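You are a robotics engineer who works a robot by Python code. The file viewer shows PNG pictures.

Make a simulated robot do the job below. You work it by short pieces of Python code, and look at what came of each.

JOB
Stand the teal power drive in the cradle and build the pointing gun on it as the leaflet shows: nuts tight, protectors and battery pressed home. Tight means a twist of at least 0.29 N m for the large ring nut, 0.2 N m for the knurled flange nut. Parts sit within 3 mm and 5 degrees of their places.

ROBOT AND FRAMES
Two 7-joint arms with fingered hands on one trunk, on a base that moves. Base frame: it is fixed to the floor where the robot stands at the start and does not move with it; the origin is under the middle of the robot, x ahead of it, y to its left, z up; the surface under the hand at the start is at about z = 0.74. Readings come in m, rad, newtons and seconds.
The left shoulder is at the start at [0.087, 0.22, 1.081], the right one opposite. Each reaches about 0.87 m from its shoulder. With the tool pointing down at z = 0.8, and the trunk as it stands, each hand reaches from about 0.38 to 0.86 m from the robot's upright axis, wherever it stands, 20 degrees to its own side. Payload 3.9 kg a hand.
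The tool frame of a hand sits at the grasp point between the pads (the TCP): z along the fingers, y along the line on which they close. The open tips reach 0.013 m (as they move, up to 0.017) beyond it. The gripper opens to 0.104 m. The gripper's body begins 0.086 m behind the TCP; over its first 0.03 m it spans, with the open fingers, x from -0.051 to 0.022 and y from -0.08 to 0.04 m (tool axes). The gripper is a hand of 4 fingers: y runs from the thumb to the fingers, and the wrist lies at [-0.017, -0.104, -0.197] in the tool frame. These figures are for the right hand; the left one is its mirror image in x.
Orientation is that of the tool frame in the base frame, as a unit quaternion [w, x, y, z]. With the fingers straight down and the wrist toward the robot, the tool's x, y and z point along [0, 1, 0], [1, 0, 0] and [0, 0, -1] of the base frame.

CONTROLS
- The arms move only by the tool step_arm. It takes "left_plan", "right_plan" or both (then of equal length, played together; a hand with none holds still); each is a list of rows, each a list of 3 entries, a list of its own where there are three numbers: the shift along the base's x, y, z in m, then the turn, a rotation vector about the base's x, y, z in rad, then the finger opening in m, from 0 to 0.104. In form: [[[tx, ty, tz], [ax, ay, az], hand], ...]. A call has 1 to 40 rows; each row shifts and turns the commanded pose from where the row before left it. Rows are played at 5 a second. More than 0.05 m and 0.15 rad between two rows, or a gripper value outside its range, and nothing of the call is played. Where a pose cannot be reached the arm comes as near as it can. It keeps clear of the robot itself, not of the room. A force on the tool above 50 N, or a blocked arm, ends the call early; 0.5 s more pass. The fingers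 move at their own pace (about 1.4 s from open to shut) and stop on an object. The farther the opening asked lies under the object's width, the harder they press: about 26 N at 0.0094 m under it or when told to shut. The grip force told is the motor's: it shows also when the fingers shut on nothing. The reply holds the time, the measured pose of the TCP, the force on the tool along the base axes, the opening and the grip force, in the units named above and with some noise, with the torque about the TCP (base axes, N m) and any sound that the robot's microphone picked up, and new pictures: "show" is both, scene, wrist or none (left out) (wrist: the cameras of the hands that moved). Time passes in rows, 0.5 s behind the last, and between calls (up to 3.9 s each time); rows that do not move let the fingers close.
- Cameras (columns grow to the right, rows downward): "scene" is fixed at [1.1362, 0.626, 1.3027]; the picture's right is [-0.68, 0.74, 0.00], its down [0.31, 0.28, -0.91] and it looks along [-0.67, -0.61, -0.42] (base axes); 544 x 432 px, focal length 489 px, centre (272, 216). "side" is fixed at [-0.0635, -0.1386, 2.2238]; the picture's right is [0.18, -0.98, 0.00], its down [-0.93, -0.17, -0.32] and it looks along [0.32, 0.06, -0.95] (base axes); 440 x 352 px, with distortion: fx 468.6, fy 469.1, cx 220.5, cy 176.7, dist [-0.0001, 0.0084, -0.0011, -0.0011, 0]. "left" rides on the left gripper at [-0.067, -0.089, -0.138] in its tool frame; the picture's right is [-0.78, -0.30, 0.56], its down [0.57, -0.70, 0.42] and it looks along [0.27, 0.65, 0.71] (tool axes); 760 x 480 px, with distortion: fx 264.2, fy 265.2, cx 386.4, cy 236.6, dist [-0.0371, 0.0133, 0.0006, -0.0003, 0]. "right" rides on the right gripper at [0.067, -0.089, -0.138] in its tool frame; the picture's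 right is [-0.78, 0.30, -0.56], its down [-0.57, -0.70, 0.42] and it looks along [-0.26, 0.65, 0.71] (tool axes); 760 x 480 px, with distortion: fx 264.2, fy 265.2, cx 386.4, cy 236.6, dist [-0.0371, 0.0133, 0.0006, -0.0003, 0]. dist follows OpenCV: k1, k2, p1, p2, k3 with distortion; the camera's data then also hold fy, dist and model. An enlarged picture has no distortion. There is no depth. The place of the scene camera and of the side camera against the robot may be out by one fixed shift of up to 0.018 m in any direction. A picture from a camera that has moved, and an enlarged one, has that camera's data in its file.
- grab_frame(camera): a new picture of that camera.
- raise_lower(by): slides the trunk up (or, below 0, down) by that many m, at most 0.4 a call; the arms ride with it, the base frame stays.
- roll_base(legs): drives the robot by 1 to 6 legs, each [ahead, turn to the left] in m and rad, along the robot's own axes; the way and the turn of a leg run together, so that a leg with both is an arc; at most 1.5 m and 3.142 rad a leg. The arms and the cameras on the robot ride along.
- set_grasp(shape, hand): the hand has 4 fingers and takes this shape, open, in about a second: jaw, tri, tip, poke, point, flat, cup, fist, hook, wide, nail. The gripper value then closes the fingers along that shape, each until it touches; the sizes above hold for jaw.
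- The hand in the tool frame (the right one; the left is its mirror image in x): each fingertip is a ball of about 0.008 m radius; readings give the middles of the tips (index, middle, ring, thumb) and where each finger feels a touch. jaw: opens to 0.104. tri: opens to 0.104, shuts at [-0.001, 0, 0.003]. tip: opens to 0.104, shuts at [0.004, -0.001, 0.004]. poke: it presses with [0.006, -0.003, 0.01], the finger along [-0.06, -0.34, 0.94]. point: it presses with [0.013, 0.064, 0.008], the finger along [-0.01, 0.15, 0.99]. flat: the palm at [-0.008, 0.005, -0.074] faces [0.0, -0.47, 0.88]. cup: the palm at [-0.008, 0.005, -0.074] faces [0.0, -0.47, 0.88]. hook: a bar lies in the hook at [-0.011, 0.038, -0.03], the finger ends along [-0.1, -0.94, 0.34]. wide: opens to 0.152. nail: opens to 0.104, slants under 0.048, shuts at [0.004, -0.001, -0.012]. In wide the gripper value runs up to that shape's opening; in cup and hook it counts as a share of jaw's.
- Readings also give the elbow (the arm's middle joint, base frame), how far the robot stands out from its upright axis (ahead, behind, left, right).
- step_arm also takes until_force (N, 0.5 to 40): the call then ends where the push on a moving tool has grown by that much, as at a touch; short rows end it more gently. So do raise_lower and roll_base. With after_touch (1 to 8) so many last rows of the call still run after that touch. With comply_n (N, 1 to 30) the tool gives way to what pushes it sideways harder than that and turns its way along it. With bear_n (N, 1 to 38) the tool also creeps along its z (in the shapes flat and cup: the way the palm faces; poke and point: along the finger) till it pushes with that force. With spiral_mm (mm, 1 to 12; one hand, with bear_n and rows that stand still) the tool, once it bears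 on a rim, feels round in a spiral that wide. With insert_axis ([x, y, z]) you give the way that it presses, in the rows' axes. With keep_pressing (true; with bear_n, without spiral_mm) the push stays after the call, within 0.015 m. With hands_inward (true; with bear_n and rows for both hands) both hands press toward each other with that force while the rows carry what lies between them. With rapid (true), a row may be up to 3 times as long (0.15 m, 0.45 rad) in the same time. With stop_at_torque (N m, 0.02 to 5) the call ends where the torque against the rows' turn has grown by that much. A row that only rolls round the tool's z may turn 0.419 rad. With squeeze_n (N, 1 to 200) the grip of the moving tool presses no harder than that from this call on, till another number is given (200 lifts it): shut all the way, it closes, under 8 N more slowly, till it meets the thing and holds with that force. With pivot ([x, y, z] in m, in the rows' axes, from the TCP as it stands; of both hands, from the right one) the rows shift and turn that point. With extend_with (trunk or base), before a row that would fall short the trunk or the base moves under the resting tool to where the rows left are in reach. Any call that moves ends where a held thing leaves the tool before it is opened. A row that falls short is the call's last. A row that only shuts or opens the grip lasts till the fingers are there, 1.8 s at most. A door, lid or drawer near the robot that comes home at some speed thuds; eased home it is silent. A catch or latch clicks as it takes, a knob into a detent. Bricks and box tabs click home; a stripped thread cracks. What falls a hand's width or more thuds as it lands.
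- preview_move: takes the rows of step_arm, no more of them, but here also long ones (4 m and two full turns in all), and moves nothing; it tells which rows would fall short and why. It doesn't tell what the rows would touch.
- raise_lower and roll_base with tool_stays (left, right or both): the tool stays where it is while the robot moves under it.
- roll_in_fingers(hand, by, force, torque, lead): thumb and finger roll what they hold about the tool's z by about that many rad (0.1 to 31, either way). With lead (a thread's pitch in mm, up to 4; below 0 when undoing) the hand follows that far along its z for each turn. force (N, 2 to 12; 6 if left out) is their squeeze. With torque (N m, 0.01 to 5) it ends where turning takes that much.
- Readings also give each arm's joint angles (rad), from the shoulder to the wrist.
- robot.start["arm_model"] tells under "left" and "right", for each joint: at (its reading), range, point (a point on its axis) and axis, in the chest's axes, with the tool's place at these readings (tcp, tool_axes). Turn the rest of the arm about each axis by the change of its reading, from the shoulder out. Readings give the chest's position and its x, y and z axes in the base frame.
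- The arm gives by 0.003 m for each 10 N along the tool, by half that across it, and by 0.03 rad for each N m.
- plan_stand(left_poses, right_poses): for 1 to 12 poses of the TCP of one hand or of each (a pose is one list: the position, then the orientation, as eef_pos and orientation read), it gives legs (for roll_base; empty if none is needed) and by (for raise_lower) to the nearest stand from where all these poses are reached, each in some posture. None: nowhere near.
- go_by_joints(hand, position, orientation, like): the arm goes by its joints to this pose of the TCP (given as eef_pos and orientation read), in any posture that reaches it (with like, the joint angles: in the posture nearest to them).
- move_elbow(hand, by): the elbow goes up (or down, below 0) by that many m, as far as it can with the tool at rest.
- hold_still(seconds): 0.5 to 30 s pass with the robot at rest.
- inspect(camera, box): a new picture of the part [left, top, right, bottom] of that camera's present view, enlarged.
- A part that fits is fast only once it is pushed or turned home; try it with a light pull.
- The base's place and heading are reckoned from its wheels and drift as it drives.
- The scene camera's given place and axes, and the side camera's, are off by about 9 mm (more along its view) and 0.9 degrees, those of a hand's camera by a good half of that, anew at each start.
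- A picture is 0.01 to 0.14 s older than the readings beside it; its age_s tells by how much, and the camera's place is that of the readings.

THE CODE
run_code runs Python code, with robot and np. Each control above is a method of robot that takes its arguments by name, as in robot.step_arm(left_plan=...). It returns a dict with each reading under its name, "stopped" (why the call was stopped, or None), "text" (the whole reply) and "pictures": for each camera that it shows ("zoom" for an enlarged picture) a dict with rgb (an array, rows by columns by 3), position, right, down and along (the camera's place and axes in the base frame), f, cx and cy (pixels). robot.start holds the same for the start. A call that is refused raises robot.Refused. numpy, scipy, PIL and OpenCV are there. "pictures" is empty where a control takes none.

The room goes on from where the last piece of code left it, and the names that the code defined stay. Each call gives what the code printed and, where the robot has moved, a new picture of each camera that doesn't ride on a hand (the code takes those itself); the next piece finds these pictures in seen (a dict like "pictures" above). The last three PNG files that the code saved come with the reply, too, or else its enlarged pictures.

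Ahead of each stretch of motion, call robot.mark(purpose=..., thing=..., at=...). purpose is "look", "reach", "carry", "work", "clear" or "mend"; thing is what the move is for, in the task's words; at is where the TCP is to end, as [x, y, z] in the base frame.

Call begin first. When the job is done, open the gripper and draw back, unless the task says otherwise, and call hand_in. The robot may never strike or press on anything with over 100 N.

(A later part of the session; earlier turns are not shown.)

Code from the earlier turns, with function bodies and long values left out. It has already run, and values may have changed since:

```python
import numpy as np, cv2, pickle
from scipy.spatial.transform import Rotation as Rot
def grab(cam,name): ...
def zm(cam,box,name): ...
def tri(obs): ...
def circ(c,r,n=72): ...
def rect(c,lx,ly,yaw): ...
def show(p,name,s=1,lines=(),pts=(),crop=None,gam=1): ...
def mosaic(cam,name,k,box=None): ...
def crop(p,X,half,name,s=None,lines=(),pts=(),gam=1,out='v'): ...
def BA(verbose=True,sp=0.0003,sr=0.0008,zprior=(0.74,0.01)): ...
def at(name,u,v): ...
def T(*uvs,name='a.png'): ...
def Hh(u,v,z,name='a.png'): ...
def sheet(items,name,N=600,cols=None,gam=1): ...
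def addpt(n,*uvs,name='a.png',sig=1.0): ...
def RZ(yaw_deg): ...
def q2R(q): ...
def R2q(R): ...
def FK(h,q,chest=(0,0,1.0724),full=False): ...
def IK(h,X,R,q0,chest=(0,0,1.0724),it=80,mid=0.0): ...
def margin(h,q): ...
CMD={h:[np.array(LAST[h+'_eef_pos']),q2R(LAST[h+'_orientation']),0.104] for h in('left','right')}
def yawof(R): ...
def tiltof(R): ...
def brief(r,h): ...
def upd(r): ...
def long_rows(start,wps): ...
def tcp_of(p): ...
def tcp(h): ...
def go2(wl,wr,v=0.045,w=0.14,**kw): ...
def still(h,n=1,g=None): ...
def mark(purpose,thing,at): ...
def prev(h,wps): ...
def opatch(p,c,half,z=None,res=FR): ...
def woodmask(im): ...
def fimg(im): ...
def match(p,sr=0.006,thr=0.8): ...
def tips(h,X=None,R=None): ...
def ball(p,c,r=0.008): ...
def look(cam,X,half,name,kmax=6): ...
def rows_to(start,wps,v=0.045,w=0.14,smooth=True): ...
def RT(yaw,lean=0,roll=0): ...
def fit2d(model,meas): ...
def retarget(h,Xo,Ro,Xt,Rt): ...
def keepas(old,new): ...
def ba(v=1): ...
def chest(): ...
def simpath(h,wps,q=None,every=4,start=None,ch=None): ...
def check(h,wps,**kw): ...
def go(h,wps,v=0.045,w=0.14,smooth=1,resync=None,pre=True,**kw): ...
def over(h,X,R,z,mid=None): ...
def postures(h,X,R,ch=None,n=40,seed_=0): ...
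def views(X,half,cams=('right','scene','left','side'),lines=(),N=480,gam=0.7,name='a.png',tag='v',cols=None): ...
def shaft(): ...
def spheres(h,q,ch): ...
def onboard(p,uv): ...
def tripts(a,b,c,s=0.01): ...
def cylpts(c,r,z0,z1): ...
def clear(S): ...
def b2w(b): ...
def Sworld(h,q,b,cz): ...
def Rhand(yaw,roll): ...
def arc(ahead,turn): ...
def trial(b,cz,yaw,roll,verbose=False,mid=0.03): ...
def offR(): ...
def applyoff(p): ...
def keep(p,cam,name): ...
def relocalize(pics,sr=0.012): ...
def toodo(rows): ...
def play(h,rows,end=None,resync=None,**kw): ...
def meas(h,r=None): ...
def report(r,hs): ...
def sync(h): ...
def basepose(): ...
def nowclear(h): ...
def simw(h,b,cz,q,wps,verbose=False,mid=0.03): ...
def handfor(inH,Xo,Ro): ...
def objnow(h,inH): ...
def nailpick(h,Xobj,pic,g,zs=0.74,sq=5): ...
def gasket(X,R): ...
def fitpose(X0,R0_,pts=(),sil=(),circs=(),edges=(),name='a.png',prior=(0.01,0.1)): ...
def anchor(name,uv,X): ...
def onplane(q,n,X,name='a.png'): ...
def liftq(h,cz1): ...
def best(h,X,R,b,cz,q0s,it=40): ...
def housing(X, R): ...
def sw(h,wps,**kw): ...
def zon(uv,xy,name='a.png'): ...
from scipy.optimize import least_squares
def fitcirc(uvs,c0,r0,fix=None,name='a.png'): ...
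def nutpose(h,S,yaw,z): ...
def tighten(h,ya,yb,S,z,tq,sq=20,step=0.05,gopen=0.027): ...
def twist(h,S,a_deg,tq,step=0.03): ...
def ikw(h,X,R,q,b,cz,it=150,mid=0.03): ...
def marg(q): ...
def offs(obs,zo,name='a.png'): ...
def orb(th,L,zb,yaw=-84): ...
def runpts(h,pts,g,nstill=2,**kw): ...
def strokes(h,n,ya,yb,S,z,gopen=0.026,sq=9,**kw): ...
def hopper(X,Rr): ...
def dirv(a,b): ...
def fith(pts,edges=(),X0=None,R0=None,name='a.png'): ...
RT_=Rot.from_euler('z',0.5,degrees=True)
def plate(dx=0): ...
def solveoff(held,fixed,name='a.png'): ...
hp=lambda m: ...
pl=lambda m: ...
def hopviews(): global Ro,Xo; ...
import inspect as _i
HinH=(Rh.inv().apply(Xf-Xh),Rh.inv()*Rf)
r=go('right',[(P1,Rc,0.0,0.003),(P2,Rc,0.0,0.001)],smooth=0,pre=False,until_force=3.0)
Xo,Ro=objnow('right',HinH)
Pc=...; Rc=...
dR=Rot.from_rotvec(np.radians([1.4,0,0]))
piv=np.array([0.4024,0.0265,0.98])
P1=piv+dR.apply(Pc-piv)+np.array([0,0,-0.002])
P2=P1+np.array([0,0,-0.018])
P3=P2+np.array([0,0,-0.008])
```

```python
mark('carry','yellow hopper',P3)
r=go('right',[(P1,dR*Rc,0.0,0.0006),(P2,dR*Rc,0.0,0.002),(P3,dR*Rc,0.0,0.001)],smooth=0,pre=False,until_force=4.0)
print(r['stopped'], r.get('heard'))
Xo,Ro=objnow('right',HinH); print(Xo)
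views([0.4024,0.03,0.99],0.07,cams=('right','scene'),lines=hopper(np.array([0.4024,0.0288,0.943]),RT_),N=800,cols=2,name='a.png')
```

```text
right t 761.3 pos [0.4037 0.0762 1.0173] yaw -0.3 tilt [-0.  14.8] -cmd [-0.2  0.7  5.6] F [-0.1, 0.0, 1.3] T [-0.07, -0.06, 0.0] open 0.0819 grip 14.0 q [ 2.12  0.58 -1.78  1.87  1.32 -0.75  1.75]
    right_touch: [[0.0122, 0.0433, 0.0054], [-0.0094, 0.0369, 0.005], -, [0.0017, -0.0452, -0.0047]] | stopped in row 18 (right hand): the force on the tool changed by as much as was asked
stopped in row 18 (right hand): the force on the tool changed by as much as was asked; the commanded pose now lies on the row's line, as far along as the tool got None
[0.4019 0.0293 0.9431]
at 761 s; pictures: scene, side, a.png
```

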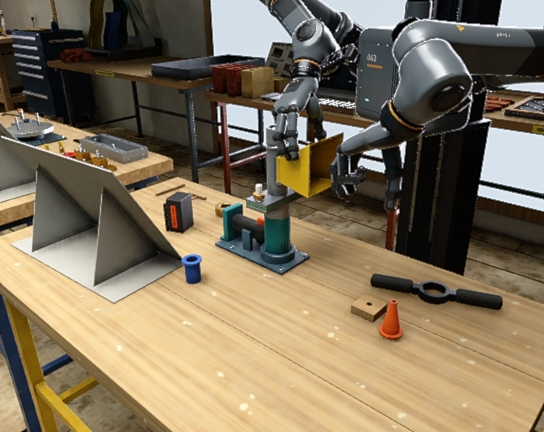

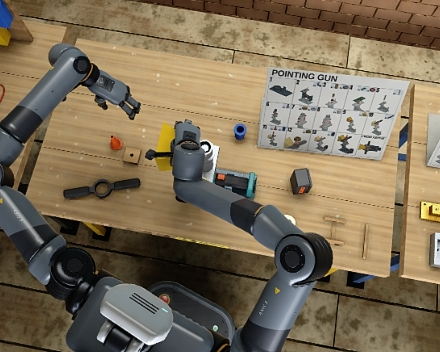

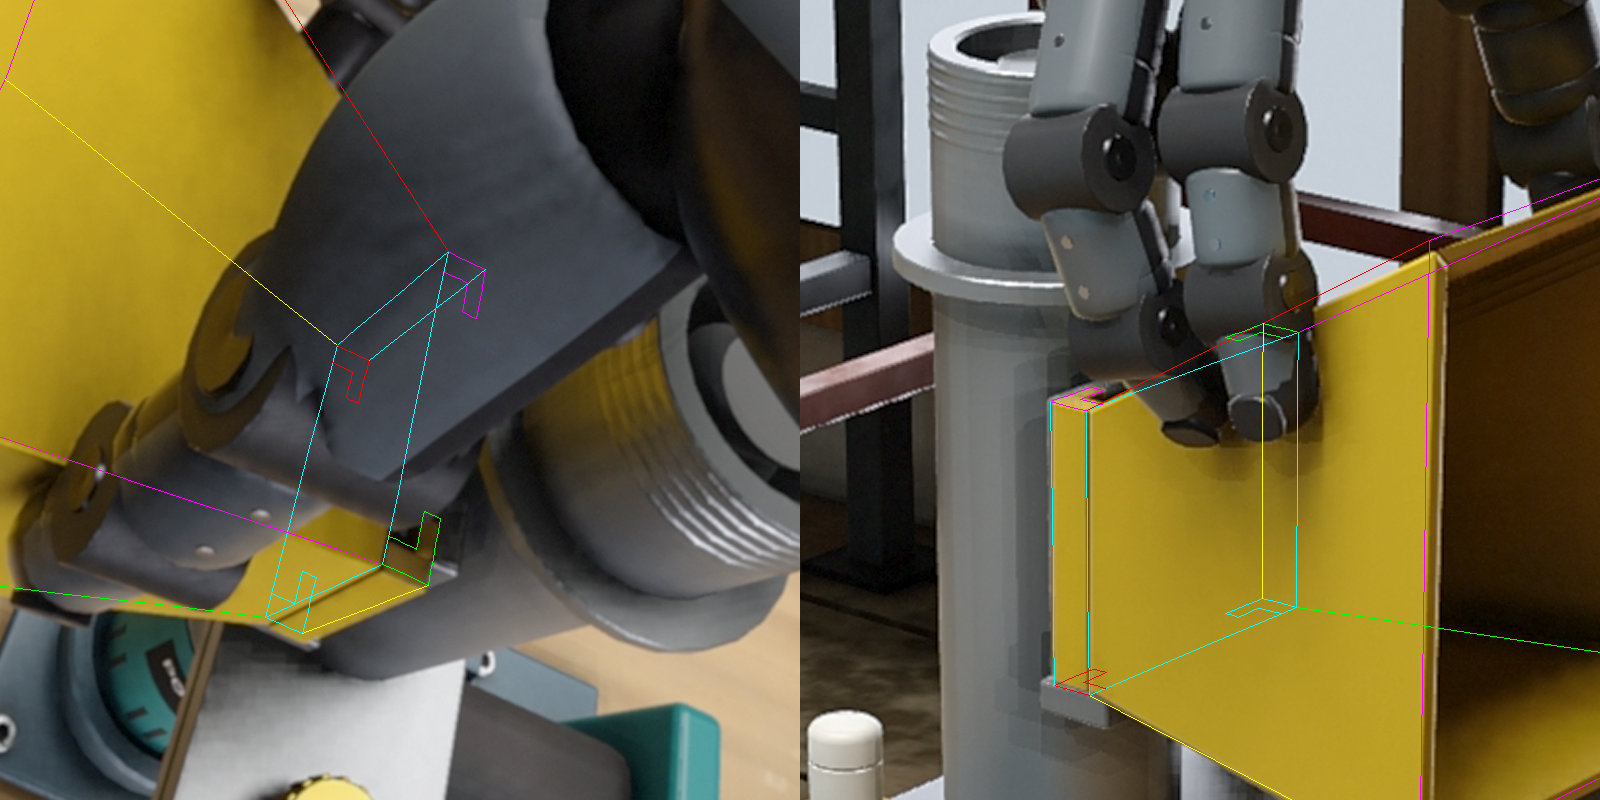

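```python
print([k for k in (PIC.keys() if 'PIC' in globals() else [])][:200])
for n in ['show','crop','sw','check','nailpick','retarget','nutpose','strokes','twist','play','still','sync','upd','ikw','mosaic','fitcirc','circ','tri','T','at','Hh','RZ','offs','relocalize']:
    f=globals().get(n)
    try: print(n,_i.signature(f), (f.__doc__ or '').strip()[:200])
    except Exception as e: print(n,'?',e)
```

```text
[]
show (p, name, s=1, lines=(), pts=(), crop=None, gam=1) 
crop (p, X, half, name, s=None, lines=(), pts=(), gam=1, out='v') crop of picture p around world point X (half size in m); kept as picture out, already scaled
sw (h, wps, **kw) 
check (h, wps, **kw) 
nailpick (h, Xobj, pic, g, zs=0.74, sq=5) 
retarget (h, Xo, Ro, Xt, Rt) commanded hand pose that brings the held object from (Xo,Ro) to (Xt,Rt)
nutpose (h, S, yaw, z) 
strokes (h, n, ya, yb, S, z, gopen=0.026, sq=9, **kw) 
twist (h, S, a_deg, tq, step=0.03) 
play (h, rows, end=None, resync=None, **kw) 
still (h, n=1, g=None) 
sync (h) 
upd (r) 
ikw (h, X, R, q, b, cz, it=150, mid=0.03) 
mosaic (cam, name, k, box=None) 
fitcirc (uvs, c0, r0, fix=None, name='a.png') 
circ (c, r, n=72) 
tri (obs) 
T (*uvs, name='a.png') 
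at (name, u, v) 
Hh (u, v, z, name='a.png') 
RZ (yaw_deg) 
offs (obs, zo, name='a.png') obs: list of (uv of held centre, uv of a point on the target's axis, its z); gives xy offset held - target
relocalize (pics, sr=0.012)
at 761 s; pictures: none, as the robot has not moved
```

```python
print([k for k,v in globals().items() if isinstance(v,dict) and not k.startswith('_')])
zm('side',[262,62,416,185],'lf')
show('lf','a.png',3)
grab('left','gl'); show('gl','b.png',2)
grab('right','gr'); show('gr','c.png',2)
import os; print(sorted(os.listdir('.')))
```

```text
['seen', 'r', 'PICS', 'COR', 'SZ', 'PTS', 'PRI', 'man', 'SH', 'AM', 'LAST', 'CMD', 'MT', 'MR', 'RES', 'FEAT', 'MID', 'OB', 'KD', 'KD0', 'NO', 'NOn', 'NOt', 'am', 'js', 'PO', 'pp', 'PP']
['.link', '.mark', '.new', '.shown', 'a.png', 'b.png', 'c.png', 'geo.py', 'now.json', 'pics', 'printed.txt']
at 761 s; pictures: a.png, b.png, c.png
```

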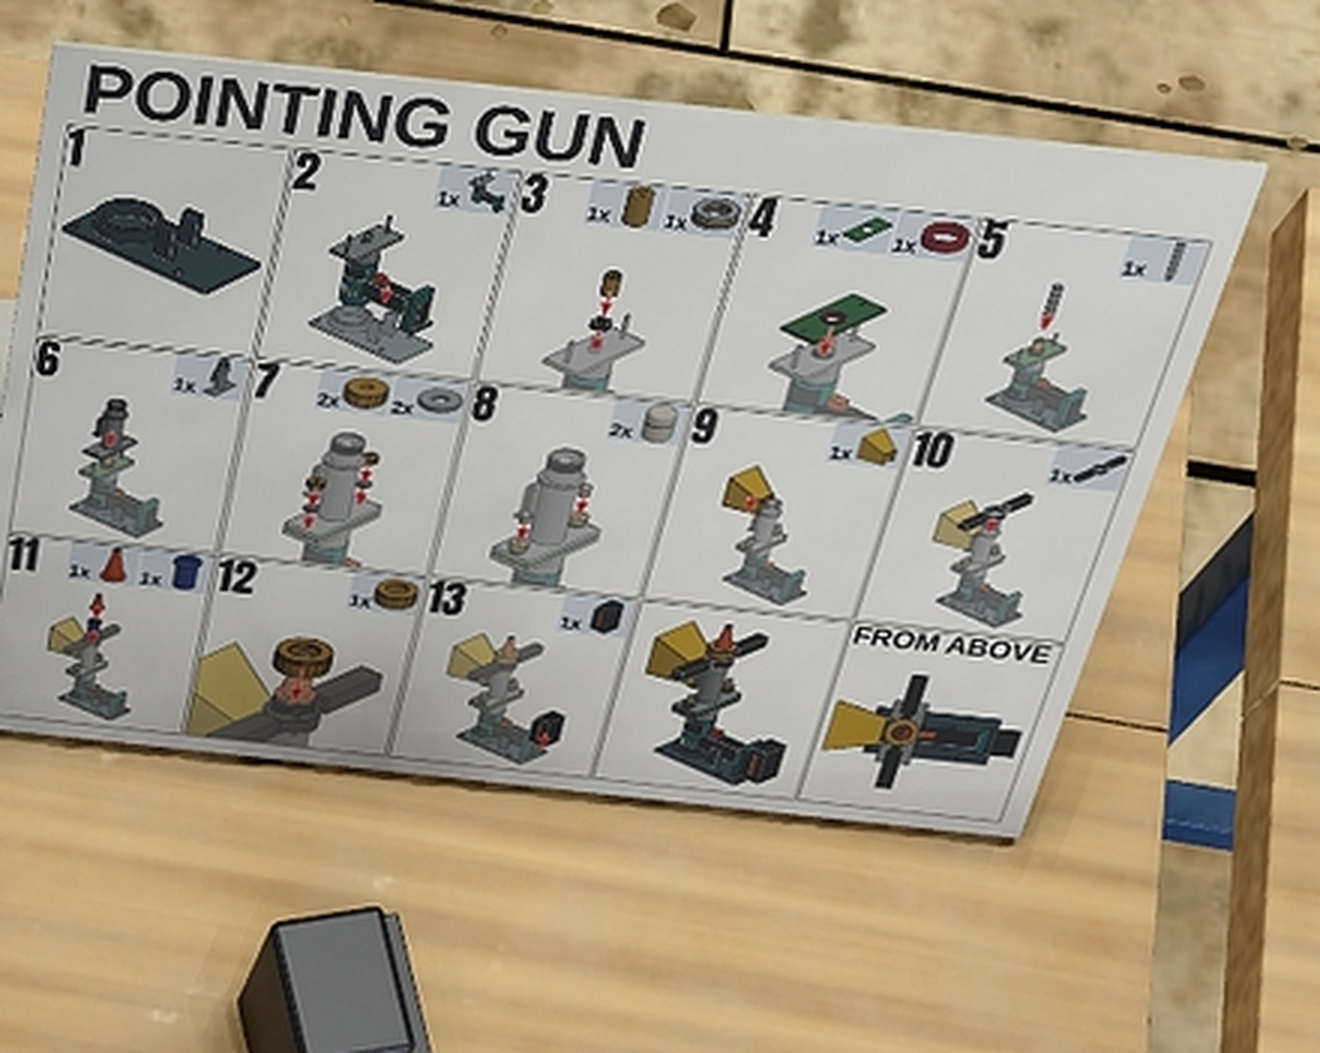

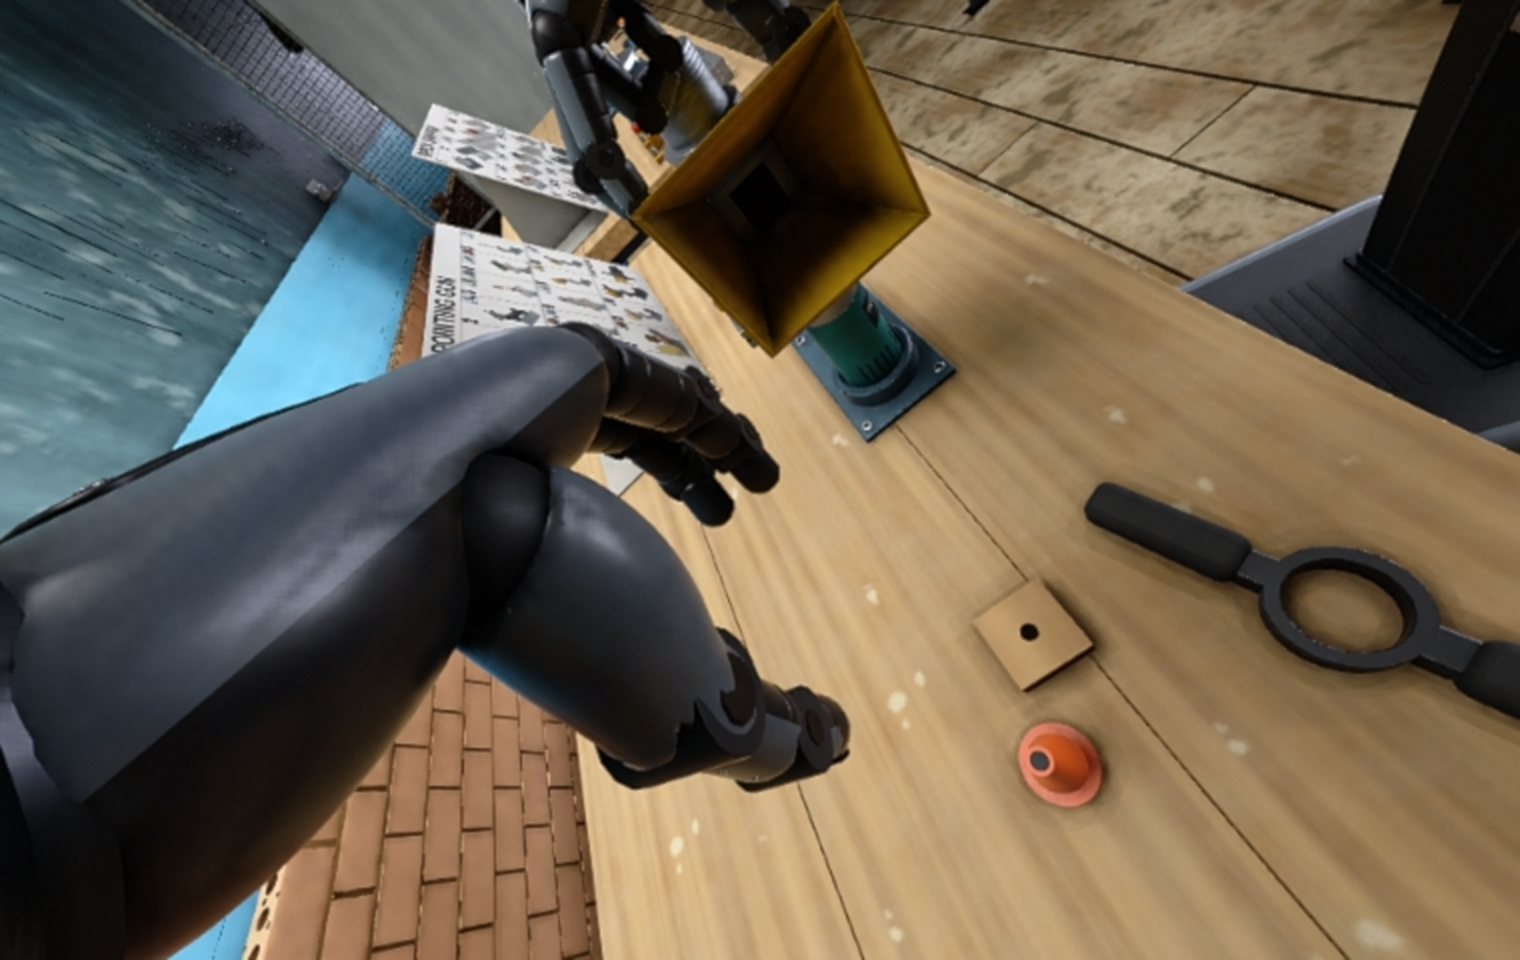

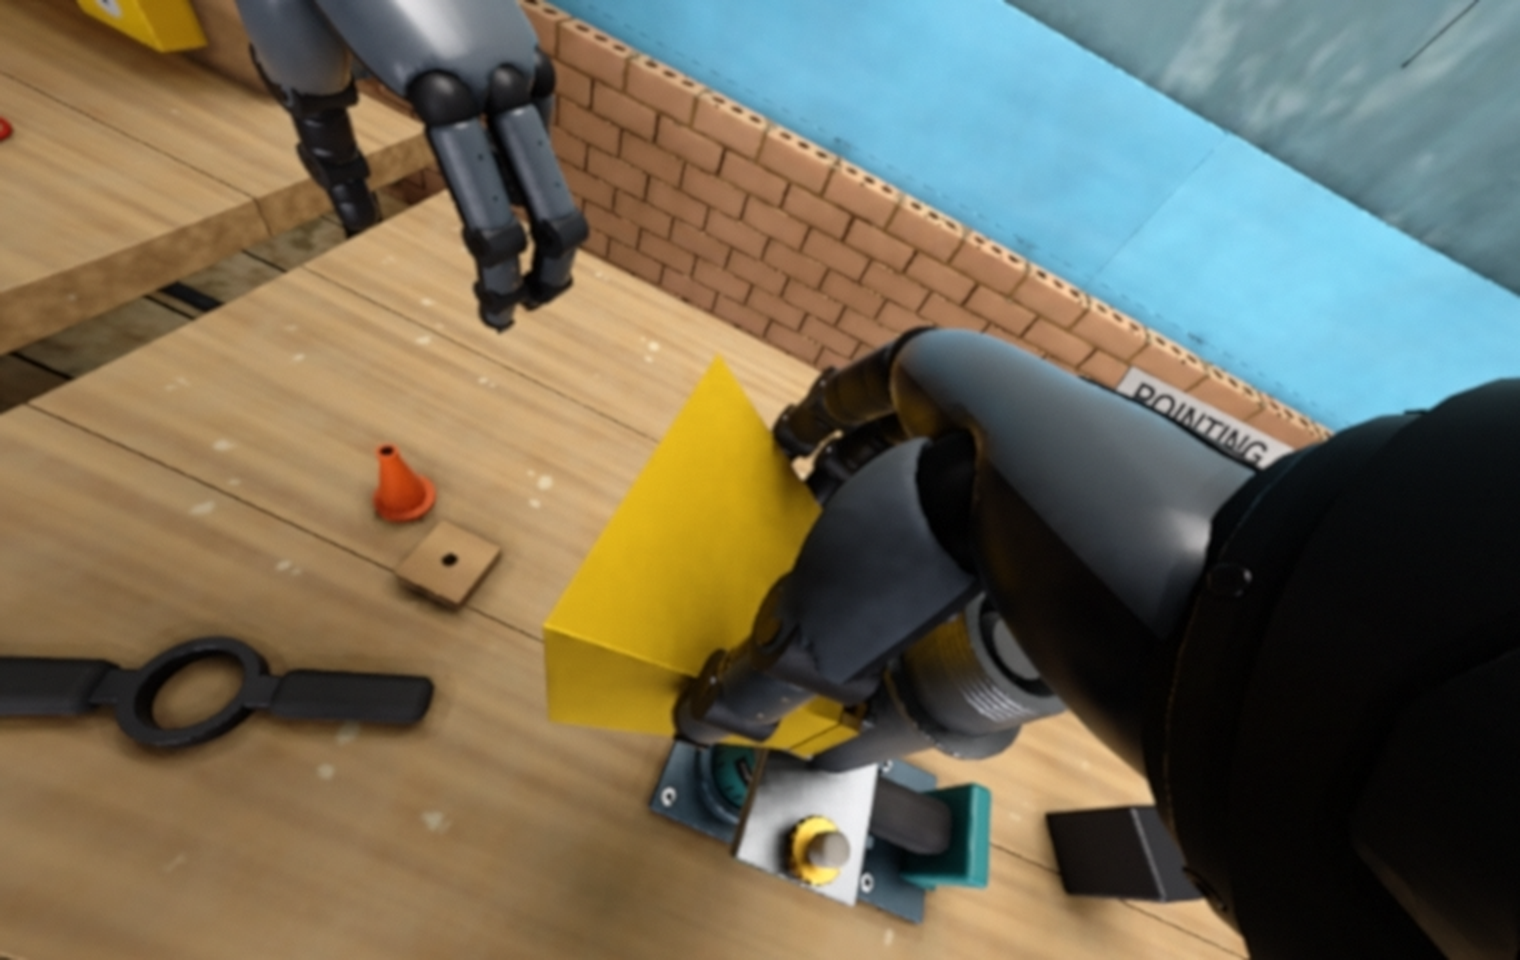

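```python
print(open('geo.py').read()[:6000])
HC=np.array([0.319,0.328,0.75])
look('left',HC,0.06,'hl'); look('right',HC,0.06,'hr'); look('scene',HC,0.1,'hs'); look('side',HC,0.13,'hd')
sheet([('hl',HC,0.055),('hr',HC,0.055),('hs',HC,0.13),('hd',HC,0.13)],'a.png',N=800,cols=2,gam=0.6)
```

```text
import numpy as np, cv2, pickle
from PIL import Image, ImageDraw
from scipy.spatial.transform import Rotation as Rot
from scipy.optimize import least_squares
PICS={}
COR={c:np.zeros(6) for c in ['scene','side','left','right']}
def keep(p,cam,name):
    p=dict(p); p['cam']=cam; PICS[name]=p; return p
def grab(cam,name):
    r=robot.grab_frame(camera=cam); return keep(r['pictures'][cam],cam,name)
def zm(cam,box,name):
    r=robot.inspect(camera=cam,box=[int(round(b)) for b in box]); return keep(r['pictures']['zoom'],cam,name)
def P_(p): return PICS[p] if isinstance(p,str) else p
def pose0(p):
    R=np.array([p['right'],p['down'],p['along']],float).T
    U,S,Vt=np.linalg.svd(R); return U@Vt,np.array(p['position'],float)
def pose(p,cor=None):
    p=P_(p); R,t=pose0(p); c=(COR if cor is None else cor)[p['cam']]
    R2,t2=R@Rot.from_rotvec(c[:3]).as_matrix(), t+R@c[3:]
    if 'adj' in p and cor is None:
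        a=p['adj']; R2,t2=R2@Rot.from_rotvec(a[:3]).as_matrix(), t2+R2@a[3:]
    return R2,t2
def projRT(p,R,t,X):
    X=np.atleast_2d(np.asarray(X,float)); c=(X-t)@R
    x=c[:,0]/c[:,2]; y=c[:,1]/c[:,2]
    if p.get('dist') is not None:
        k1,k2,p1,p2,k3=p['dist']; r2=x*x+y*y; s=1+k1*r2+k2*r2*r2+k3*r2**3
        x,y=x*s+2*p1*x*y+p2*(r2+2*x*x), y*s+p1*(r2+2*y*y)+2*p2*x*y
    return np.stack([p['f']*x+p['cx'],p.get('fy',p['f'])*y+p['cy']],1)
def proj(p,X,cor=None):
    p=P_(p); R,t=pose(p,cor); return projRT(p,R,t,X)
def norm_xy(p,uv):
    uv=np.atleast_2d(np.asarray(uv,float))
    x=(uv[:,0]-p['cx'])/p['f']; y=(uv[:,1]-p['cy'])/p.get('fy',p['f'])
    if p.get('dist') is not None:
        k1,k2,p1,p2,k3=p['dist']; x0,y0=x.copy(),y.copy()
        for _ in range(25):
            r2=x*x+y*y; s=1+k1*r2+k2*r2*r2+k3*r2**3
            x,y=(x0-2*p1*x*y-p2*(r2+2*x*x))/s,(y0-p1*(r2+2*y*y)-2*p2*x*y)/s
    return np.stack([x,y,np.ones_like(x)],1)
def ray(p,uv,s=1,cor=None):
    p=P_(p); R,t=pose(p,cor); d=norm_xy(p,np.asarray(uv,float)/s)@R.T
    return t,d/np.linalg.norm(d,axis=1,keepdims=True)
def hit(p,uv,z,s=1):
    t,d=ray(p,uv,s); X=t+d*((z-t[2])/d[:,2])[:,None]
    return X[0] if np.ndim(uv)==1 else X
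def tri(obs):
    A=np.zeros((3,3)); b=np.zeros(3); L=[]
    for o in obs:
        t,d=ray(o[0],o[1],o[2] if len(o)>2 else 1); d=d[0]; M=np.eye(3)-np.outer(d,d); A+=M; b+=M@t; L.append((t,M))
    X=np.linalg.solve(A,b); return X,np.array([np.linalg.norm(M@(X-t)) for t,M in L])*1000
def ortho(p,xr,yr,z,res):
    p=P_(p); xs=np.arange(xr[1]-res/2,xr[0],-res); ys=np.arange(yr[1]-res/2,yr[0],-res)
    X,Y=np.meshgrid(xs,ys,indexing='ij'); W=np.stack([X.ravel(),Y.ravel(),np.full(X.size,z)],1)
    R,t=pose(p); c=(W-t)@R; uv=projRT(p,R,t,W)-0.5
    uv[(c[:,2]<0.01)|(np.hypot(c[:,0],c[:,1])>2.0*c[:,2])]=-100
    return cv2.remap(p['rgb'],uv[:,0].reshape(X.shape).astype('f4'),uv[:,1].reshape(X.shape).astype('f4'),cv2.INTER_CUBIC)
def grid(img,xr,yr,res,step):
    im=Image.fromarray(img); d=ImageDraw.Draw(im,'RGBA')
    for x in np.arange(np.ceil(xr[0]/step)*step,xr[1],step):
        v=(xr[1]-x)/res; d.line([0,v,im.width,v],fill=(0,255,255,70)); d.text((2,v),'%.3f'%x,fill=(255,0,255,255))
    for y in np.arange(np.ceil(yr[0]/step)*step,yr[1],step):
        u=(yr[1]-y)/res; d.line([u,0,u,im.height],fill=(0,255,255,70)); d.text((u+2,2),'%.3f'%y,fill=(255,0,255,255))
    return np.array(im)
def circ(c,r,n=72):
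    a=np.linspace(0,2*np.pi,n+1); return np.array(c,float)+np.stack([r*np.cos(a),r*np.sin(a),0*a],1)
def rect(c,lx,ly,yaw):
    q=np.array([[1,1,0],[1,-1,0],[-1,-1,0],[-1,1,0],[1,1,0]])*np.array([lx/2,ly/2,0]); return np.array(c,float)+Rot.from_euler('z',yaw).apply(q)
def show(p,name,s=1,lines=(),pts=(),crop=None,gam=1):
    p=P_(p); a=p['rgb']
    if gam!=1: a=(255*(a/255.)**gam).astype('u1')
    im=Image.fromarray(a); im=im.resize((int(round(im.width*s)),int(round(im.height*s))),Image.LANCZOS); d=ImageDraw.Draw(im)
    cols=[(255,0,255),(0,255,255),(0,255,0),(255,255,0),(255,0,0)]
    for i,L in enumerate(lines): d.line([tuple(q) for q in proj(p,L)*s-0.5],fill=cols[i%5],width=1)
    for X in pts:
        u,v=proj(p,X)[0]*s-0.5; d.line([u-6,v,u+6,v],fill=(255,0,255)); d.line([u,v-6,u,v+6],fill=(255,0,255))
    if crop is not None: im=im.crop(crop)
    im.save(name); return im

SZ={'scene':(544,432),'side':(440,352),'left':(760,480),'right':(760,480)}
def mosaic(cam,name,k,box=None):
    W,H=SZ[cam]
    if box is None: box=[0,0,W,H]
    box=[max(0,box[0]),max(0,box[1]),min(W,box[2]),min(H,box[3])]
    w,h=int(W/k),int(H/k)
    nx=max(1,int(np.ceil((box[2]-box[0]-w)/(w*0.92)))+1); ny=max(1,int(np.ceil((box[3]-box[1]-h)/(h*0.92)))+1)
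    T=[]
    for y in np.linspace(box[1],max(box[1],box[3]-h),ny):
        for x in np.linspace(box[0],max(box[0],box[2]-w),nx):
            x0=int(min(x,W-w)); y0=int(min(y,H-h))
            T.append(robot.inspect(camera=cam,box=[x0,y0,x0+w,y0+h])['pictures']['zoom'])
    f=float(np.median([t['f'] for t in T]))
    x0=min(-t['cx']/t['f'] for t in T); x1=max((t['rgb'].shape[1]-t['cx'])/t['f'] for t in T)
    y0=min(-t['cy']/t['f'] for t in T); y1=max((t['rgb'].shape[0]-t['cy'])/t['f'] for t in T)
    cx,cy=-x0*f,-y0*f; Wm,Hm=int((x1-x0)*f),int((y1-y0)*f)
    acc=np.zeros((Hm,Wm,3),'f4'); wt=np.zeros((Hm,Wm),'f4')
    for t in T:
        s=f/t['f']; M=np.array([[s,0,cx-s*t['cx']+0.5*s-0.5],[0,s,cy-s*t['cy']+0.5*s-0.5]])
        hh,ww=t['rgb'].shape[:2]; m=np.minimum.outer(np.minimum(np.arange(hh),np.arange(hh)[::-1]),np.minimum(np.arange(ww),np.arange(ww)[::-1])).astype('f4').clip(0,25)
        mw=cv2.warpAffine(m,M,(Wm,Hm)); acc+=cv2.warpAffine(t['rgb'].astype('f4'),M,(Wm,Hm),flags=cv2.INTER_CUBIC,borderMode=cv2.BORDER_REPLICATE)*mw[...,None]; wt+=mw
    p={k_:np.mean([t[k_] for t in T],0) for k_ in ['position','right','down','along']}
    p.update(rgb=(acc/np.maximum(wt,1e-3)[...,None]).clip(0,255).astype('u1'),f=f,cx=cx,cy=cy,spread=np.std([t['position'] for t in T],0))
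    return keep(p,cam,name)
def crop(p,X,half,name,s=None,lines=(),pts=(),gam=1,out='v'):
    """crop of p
at 761 s; pictures: a.png
```

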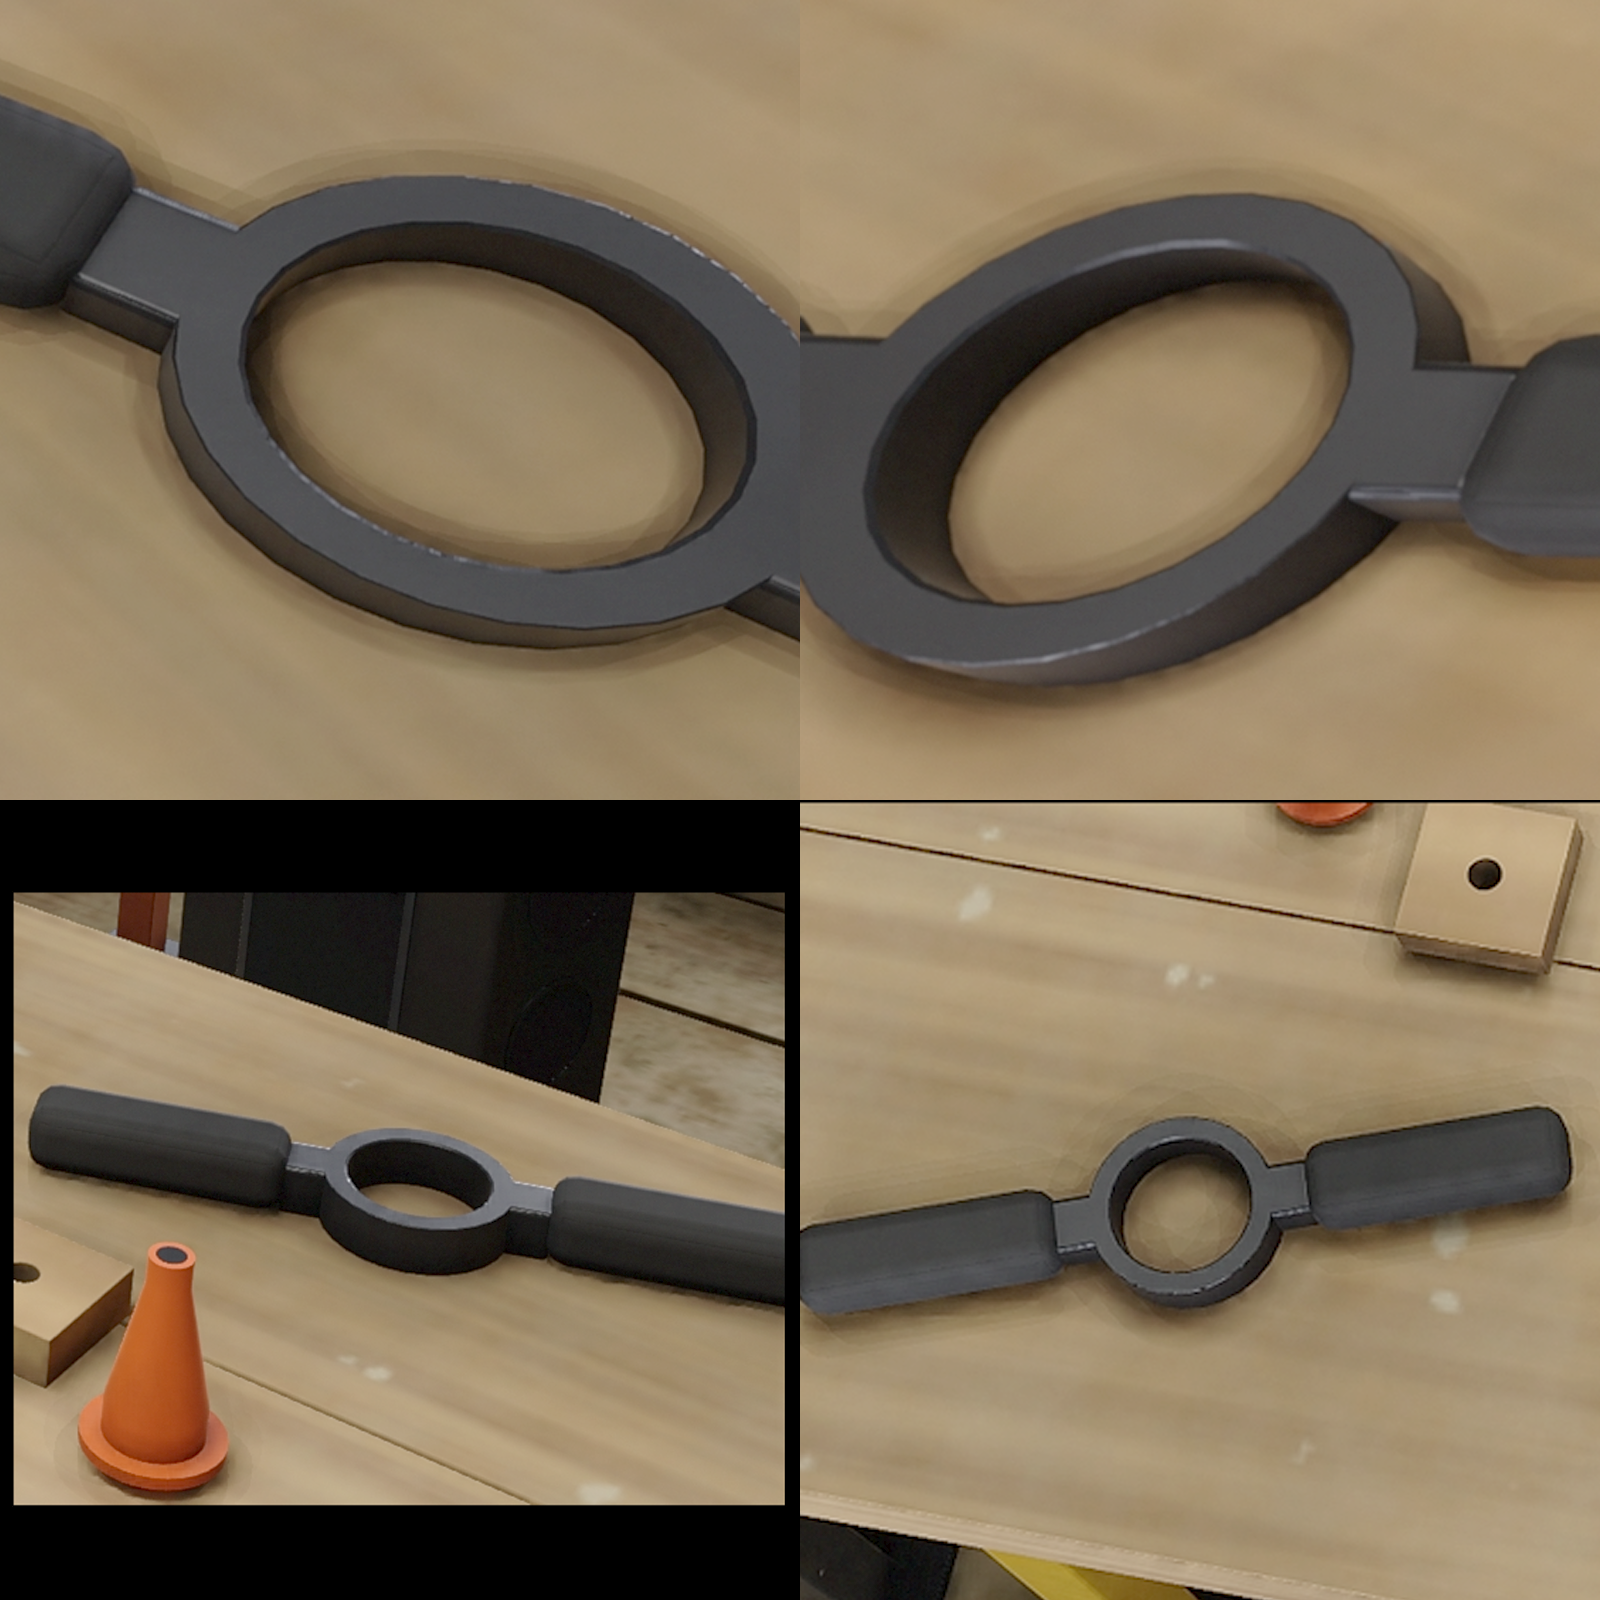

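```python
src=open('geo.py').read(); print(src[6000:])
inn=[(241,365),(256,292),(335,236),(430,223),(560,245),(680,305),(745,380),(757,450),(720,520),(640,560),(560,572),(430,550),(320,495),(262,430),
     (865,490),(890,410),(1000,300),(1100,255),(1220,238),(1320,270),(1355,345),(1325,440),(1230,530),(1100,590),(1000,605),(900,575),
     (347,1165),(420,1138),(494,1188),(430,1217),(1108,1210),(1180,1138),(1252,1200),(1180,1273)]
print(fitcirc(inn,[0.319,0.328,0.756],0.0225))
out=[(240,230),(330,185),(430,176),(560,193),(700,255),(790,330),(178,360),(215,450),(330,550),(450,610),(580,630),(720,607),
     (885,340),(1000,255),(1130,205),(1250,193),(1370,235),(1417,320),(1345,490),(1250,570),(1120,635),(980,663),(850,635),
     (400,1128),(480,1146),(430,1230),(350,1205),(1190,1117),(1120,1143),(1255,1145),(1180,1293),(1110,1265)]
print(fitcirc(out,[0.319,0.328,0.756],0.029))
bot=[(270,305),(340,268),(430,261),(560,292),(660,360),(705,450),(690,520),(948,510),(990,425),(1100,340),(1230,283),(985,598),(1122,1215),(1180,1154),(1240,1175)]
print(fitcirc(bot,[0.319,0.328,0.742],0.0225))
```

```text
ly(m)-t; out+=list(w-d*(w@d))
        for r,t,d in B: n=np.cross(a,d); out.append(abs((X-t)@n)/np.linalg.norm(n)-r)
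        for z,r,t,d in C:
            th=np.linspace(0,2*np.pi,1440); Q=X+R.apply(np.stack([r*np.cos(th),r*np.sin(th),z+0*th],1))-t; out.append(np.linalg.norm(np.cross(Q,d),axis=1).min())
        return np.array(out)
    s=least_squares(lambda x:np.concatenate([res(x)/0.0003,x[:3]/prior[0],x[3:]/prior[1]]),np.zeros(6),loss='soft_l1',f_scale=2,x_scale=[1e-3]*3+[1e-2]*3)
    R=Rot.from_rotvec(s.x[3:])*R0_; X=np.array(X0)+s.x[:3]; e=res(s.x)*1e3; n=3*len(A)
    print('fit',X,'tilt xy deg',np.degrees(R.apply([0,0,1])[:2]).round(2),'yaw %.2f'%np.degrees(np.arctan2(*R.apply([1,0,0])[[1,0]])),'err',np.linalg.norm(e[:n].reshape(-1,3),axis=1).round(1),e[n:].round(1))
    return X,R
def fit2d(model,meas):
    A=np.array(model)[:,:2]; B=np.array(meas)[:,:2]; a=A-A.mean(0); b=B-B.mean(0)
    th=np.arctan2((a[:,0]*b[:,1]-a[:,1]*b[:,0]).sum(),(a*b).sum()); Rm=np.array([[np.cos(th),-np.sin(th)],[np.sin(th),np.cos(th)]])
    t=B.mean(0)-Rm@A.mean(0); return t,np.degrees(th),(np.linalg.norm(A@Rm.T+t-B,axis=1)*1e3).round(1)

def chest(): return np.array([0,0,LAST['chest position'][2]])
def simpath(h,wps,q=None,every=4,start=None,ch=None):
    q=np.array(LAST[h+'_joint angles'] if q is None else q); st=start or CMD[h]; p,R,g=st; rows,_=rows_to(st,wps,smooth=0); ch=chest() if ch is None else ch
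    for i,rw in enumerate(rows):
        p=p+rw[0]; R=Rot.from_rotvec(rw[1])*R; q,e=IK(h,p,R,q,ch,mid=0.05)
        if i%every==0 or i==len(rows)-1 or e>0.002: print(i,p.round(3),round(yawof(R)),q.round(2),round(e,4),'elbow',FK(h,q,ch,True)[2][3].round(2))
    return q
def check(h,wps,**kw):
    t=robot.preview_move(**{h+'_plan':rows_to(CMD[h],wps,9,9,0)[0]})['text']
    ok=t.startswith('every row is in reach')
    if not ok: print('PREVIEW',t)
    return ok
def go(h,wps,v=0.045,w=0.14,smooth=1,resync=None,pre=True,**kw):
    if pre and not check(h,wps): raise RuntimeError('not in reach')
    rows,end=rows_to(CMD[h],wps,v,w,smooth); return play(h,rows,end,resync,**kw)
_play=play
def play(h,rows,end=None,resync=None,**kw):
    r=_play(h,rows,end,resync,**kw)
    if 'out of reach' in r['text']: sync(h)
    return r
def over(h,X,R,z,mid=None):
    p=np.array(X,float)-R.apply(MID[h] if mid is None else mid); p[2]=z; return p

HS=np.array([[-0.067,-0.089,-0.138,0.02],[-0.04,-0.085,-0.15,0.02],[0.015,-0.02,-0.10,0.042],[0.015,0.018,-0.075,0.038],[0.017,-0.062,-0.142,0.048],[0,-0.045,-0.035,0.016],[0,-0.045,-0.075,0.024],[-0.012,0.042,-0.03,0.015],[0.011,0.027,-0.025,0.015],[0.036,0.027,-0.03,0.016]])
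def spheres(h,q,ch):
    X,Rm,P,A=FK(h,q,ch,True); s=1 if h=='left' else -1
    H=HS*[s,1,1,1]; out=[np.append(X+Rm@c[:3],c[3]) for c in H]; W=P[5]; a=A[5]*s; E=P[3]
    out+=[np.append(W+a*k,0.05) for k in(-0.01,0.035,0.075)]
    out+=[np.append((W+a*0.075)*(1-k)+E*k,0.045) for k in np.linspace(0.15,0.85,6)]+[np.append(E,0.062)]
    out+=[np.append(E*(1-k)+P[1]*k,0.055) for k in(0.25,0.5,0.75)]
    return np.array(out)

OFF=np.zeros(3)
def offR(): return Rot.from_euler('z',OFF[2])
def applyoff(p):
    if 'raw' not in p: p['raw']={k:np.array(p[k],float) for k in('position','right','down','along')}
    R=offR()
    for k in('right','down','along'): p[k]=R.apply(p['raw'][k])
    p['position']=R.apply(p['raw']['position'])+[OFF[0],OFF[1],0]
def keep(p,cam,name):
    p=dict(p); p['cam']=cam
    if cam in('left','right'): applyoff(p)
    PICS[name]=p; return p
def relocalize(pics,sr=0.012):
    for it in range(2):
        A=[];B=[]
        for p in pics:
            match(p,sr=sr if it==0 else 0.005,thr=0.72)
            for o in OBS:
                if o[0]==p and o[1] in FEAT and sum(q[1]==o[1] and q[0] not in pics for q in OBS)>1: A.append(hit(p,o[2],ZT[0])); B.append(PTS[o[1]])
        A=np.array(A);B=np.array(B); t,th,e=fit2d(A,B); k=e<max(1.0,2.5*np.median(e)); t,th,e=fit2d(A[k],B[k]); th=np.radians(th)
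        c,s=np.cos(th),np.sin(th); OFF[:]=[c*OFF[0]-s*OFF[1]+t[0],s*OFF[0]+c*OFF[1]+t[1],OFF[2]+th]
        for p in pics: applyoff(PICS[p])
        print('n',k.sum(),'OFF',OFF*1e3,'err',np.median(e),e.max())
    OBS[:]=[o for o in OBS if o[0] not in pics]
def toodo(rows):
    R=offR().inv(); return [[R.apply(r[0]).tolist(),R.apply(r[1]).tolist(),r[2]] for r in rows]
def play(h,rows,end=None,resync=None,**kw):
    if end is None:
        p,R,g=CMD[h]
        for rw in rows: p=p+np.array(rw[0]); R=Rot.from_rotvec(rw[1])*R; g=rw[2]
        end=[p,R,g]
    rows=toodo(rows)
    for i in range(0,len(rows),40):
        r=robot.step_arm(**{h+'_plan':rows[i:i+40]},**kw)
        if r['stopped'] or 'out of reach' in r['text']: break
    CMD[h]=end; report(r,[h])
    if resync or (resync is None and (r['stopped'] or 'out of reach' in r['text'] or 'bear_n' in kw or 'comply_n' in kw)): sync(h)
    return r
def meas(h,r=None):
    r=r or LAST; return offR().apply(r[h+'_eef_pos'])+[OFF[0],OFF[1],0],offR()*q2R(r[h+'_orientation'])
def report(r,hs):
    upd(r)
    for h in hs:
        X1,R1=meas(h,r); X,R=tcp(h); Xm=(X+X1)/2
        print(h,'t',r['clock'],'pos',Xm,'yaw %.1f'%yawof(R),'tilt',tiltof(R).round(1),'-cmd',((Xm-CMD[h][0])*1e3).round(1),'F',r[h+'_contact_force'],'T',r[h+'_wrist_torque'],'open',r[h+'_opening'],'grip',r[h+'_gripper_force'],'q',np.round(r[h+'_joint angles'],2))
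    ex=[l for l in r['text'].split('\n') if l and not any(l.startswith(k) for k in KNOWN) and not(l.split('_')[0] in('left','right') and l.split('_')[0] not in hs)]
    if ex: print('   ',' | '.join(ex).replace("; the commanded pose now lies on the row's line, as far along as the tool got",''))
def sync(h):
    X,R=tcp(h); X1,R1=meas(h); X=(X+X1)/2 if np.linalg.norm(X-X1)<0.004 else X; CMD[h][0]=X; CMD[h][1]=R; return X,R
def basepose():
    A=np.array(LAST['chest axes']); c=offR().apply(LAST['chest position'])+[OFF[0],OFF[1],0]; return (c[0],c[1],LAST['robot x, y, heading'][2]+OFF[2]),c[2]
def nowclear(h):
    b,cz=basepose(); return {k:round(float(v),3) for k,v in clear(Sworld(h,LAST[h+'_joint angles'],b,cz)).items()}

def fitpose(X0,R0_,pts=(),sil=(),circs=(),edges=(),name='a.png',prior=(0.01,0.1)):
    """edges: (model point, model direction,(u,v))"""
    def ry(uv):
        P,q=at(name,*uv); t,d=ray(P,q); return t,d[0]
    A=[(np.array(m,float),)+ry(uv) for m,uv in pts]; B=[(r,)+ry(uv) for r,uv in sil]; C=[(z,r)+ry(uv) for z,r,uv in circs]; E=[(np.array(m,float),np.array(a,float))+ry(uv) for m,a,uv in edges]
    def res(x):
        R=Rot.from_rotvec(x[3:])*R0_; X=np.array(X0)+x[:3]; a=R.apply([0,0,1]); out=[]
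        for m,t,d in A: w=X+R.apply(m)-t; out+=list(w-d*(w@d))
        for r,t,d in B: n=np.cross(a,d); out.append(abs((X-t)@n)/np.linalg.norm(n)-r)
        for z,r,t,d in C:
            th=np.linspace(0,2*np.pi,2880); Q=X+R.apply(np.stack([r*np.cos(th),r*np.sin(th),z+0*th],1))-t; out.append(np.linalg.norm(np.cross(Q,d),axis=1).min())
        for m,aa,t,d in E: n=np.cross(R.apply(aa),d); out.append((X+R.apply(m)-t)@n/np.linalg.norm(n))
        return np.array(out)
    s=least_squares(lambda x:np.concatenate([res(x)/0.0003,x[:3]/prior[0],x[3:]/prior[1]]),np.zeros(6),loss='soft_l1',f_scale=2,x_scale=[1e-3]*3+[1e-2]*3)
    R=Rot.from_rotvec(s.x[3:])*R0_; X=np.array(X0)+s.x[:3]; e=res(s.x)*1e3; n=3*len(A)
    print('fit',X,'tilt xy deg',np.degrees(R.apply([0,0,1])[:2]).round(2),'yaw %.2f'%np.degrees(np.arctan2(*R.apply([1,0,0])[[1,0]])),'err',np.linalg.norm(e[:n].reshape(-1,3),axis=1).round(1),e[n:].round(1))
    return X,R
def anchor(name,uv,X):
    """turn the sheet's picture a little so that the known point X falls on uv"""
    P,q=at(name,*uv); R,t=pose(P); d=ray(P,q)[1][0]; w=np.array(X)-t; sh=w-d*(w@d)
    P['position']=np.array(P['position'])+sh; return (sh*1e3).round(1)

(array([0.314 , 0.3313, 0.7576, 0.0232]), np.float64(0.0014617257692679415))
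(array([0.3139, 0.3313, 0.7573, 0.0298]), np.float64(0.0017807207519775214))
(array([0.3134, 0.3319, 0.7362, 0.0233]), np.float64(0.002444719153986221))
at 761 s; pictures: none, as the robot has not moved
```

```python
print('fixed',fitcirc(inn[26:],[0.319,0.328,0.756],0.0225),fitcirc(out[23:],[0.319,0.328,0.756],0.029))
c,_=fitcirc(out[23:],[0.319,0.328,0.756],0.029); zt=c[2]
def fitz(uvs,z):
    Q=np.array([Hh(u,v,z) for u,v in uvs]); s=least_squares(lambda x:np.hypot(Q[:,0]-x[0],Q[:,1]-x[1])-x[2],[Q[:,0].mean(),Q[:,1].mean(),0.025]); return s.x.round(4),np.abs(s.fun).max().round(4)
for z in (0.756,0.758,0.760):
    print(z,'L',fitz(inn[:14],z),fitz(out[:12],z),'R',fitz(inn[14:26],z),fitz(out[12:23],z))
for z in (0.740,0.742,0.744): print(z,'bot L',fitz(bot[:7],z),'R',fitz(bot[7:12],z))
for uv in [(1087,1196),(1098,1240),(1268,1164),(1278,1210),(1055,1202),(1060,1247),(1305,1162),(1312,1206)]: print(uv,Hh(*uv,0.758))
for uv in [(1320,1140),(1545,1106),(1570,1150),(1045,1190),(820,1222),(1330,1230),(1555,1195)]: print(uv,Hh(*uv,0.755),Hh(*uv,0.745))
print(zon((415,1274),(0.319+0.029*0.94,0.328+0.029*0.34)), zon((420,1230),(0.319+0.029*0.94,0.328+0.029*0.34)))
```

```text
fixed (array([0.314 , 0.3314, 0.7581, 0.0232]), np.float64(0.000625104703616295)) (array([0.3144, 0.3312, 0.7578, 0.0302]), np.float64(0.0012466200825868856))
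0.756 L (array([0.3134, 0.3319, 0.0233]), np.float64(0.0005)) (array([0.3131, 0.3321, 0.0298]), np.float64(0.0008)) R (array([0.3143, 0.3313, 0.0233]), np.float64(0.0002)) (array([0.3141, 0.3312, 0.0297]), np.float64(0.0004))
0.758 L (array([0.3141, 0.3321, 0.0231]), np.float64(0.0005)) (array([0.3138, 0.3323, 0.0296]), np.float64(0.0008)) R (array([0.3143, 0.3302, 0.0232]), np.float64(0.0002)) (array([0.3141, 0.3301, 0.0295]), np.float64(0.0004))
0.76 L (array([0.3147, 0.3322, 0.023 ]), np.float64(0.0005)) (array([0.3144, 0.3324, 0.0295]), np.float64(0.0008)) R (array([0.3143, 0.3291, 0.0231]), np.float64(0.0002)) (array([0.3141, 0.329 , 0.0294]), np.float64(0.0004))
0.74 bot L (array([0.3133, 0.3321, 0.0226]), np.float64(0.0001)) R (array([0.3137, 0.3287, 0.0232]), np.float64(0.0009))
0.742 bot L (array([0.3139, 0.3322, 0.0225]), np.float64(0.0001)) R (array([0.3137, 0.3276, 0.0231]), np.float64(0.0009))
0.744 bot L (array([0.3146, 0.3324, 0.0223]), np.float64(0.0001)) R (array([0.3136, 0.3265, 0.023 ]), np.float64(0.0009))
(1087, 1196) [0.3115 0.3618 0.758 ]
(1098, 1240) [0.2978 0.3543 0.758 ]
(1268, 1164) [0.3328 0.3071 0.758 ]
(1278, 1210) [0.3183 0.2999 0.758 ]
(1055, 1202) [0.3077 0.3714 0.758 ]
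(1060, 1247) [0.2933 0.3657 0.758 ]
(1305, 1162) [0.3357 0.2955 0.758 ]
(1312, 1206) [0.3216 0.2894 0.758 ]
(1320, 1140) [0.3447 0.2934 0.755 ] [0.3474 0.2963 0.745 ]
(1545, 1106) [0.3695 0.2243 0.755 ] [0.3724 0.2267 0.745 ]
(1570, 1150) [0.3563 0.2127 0.755 ] [0.3592 0.2151 0.745 ]
(1045, 1190) [0.3118 0.3767 0.755 ] [0.3143 0.3801 0.745 ]
(820, 1222) [0.2879 0.4452 0.755 ] [0.2903 0.4491 0.745 ]
(1330, 1230) [0.3156 0.2825 0.755 ] [0.3182 0.2853 0.745 ]
(1555, 1195) [0.3405 0.2139 0.755 ] [0.3432 0.2162 0.745 ]
(np.float64(0.741987156723132), np.float64(0.00831916766795988)) (np.float64(0.7584945488453368), np.float64(0.007907985106759231))
at 761 s; pictures: none, as the robot has not moved
```

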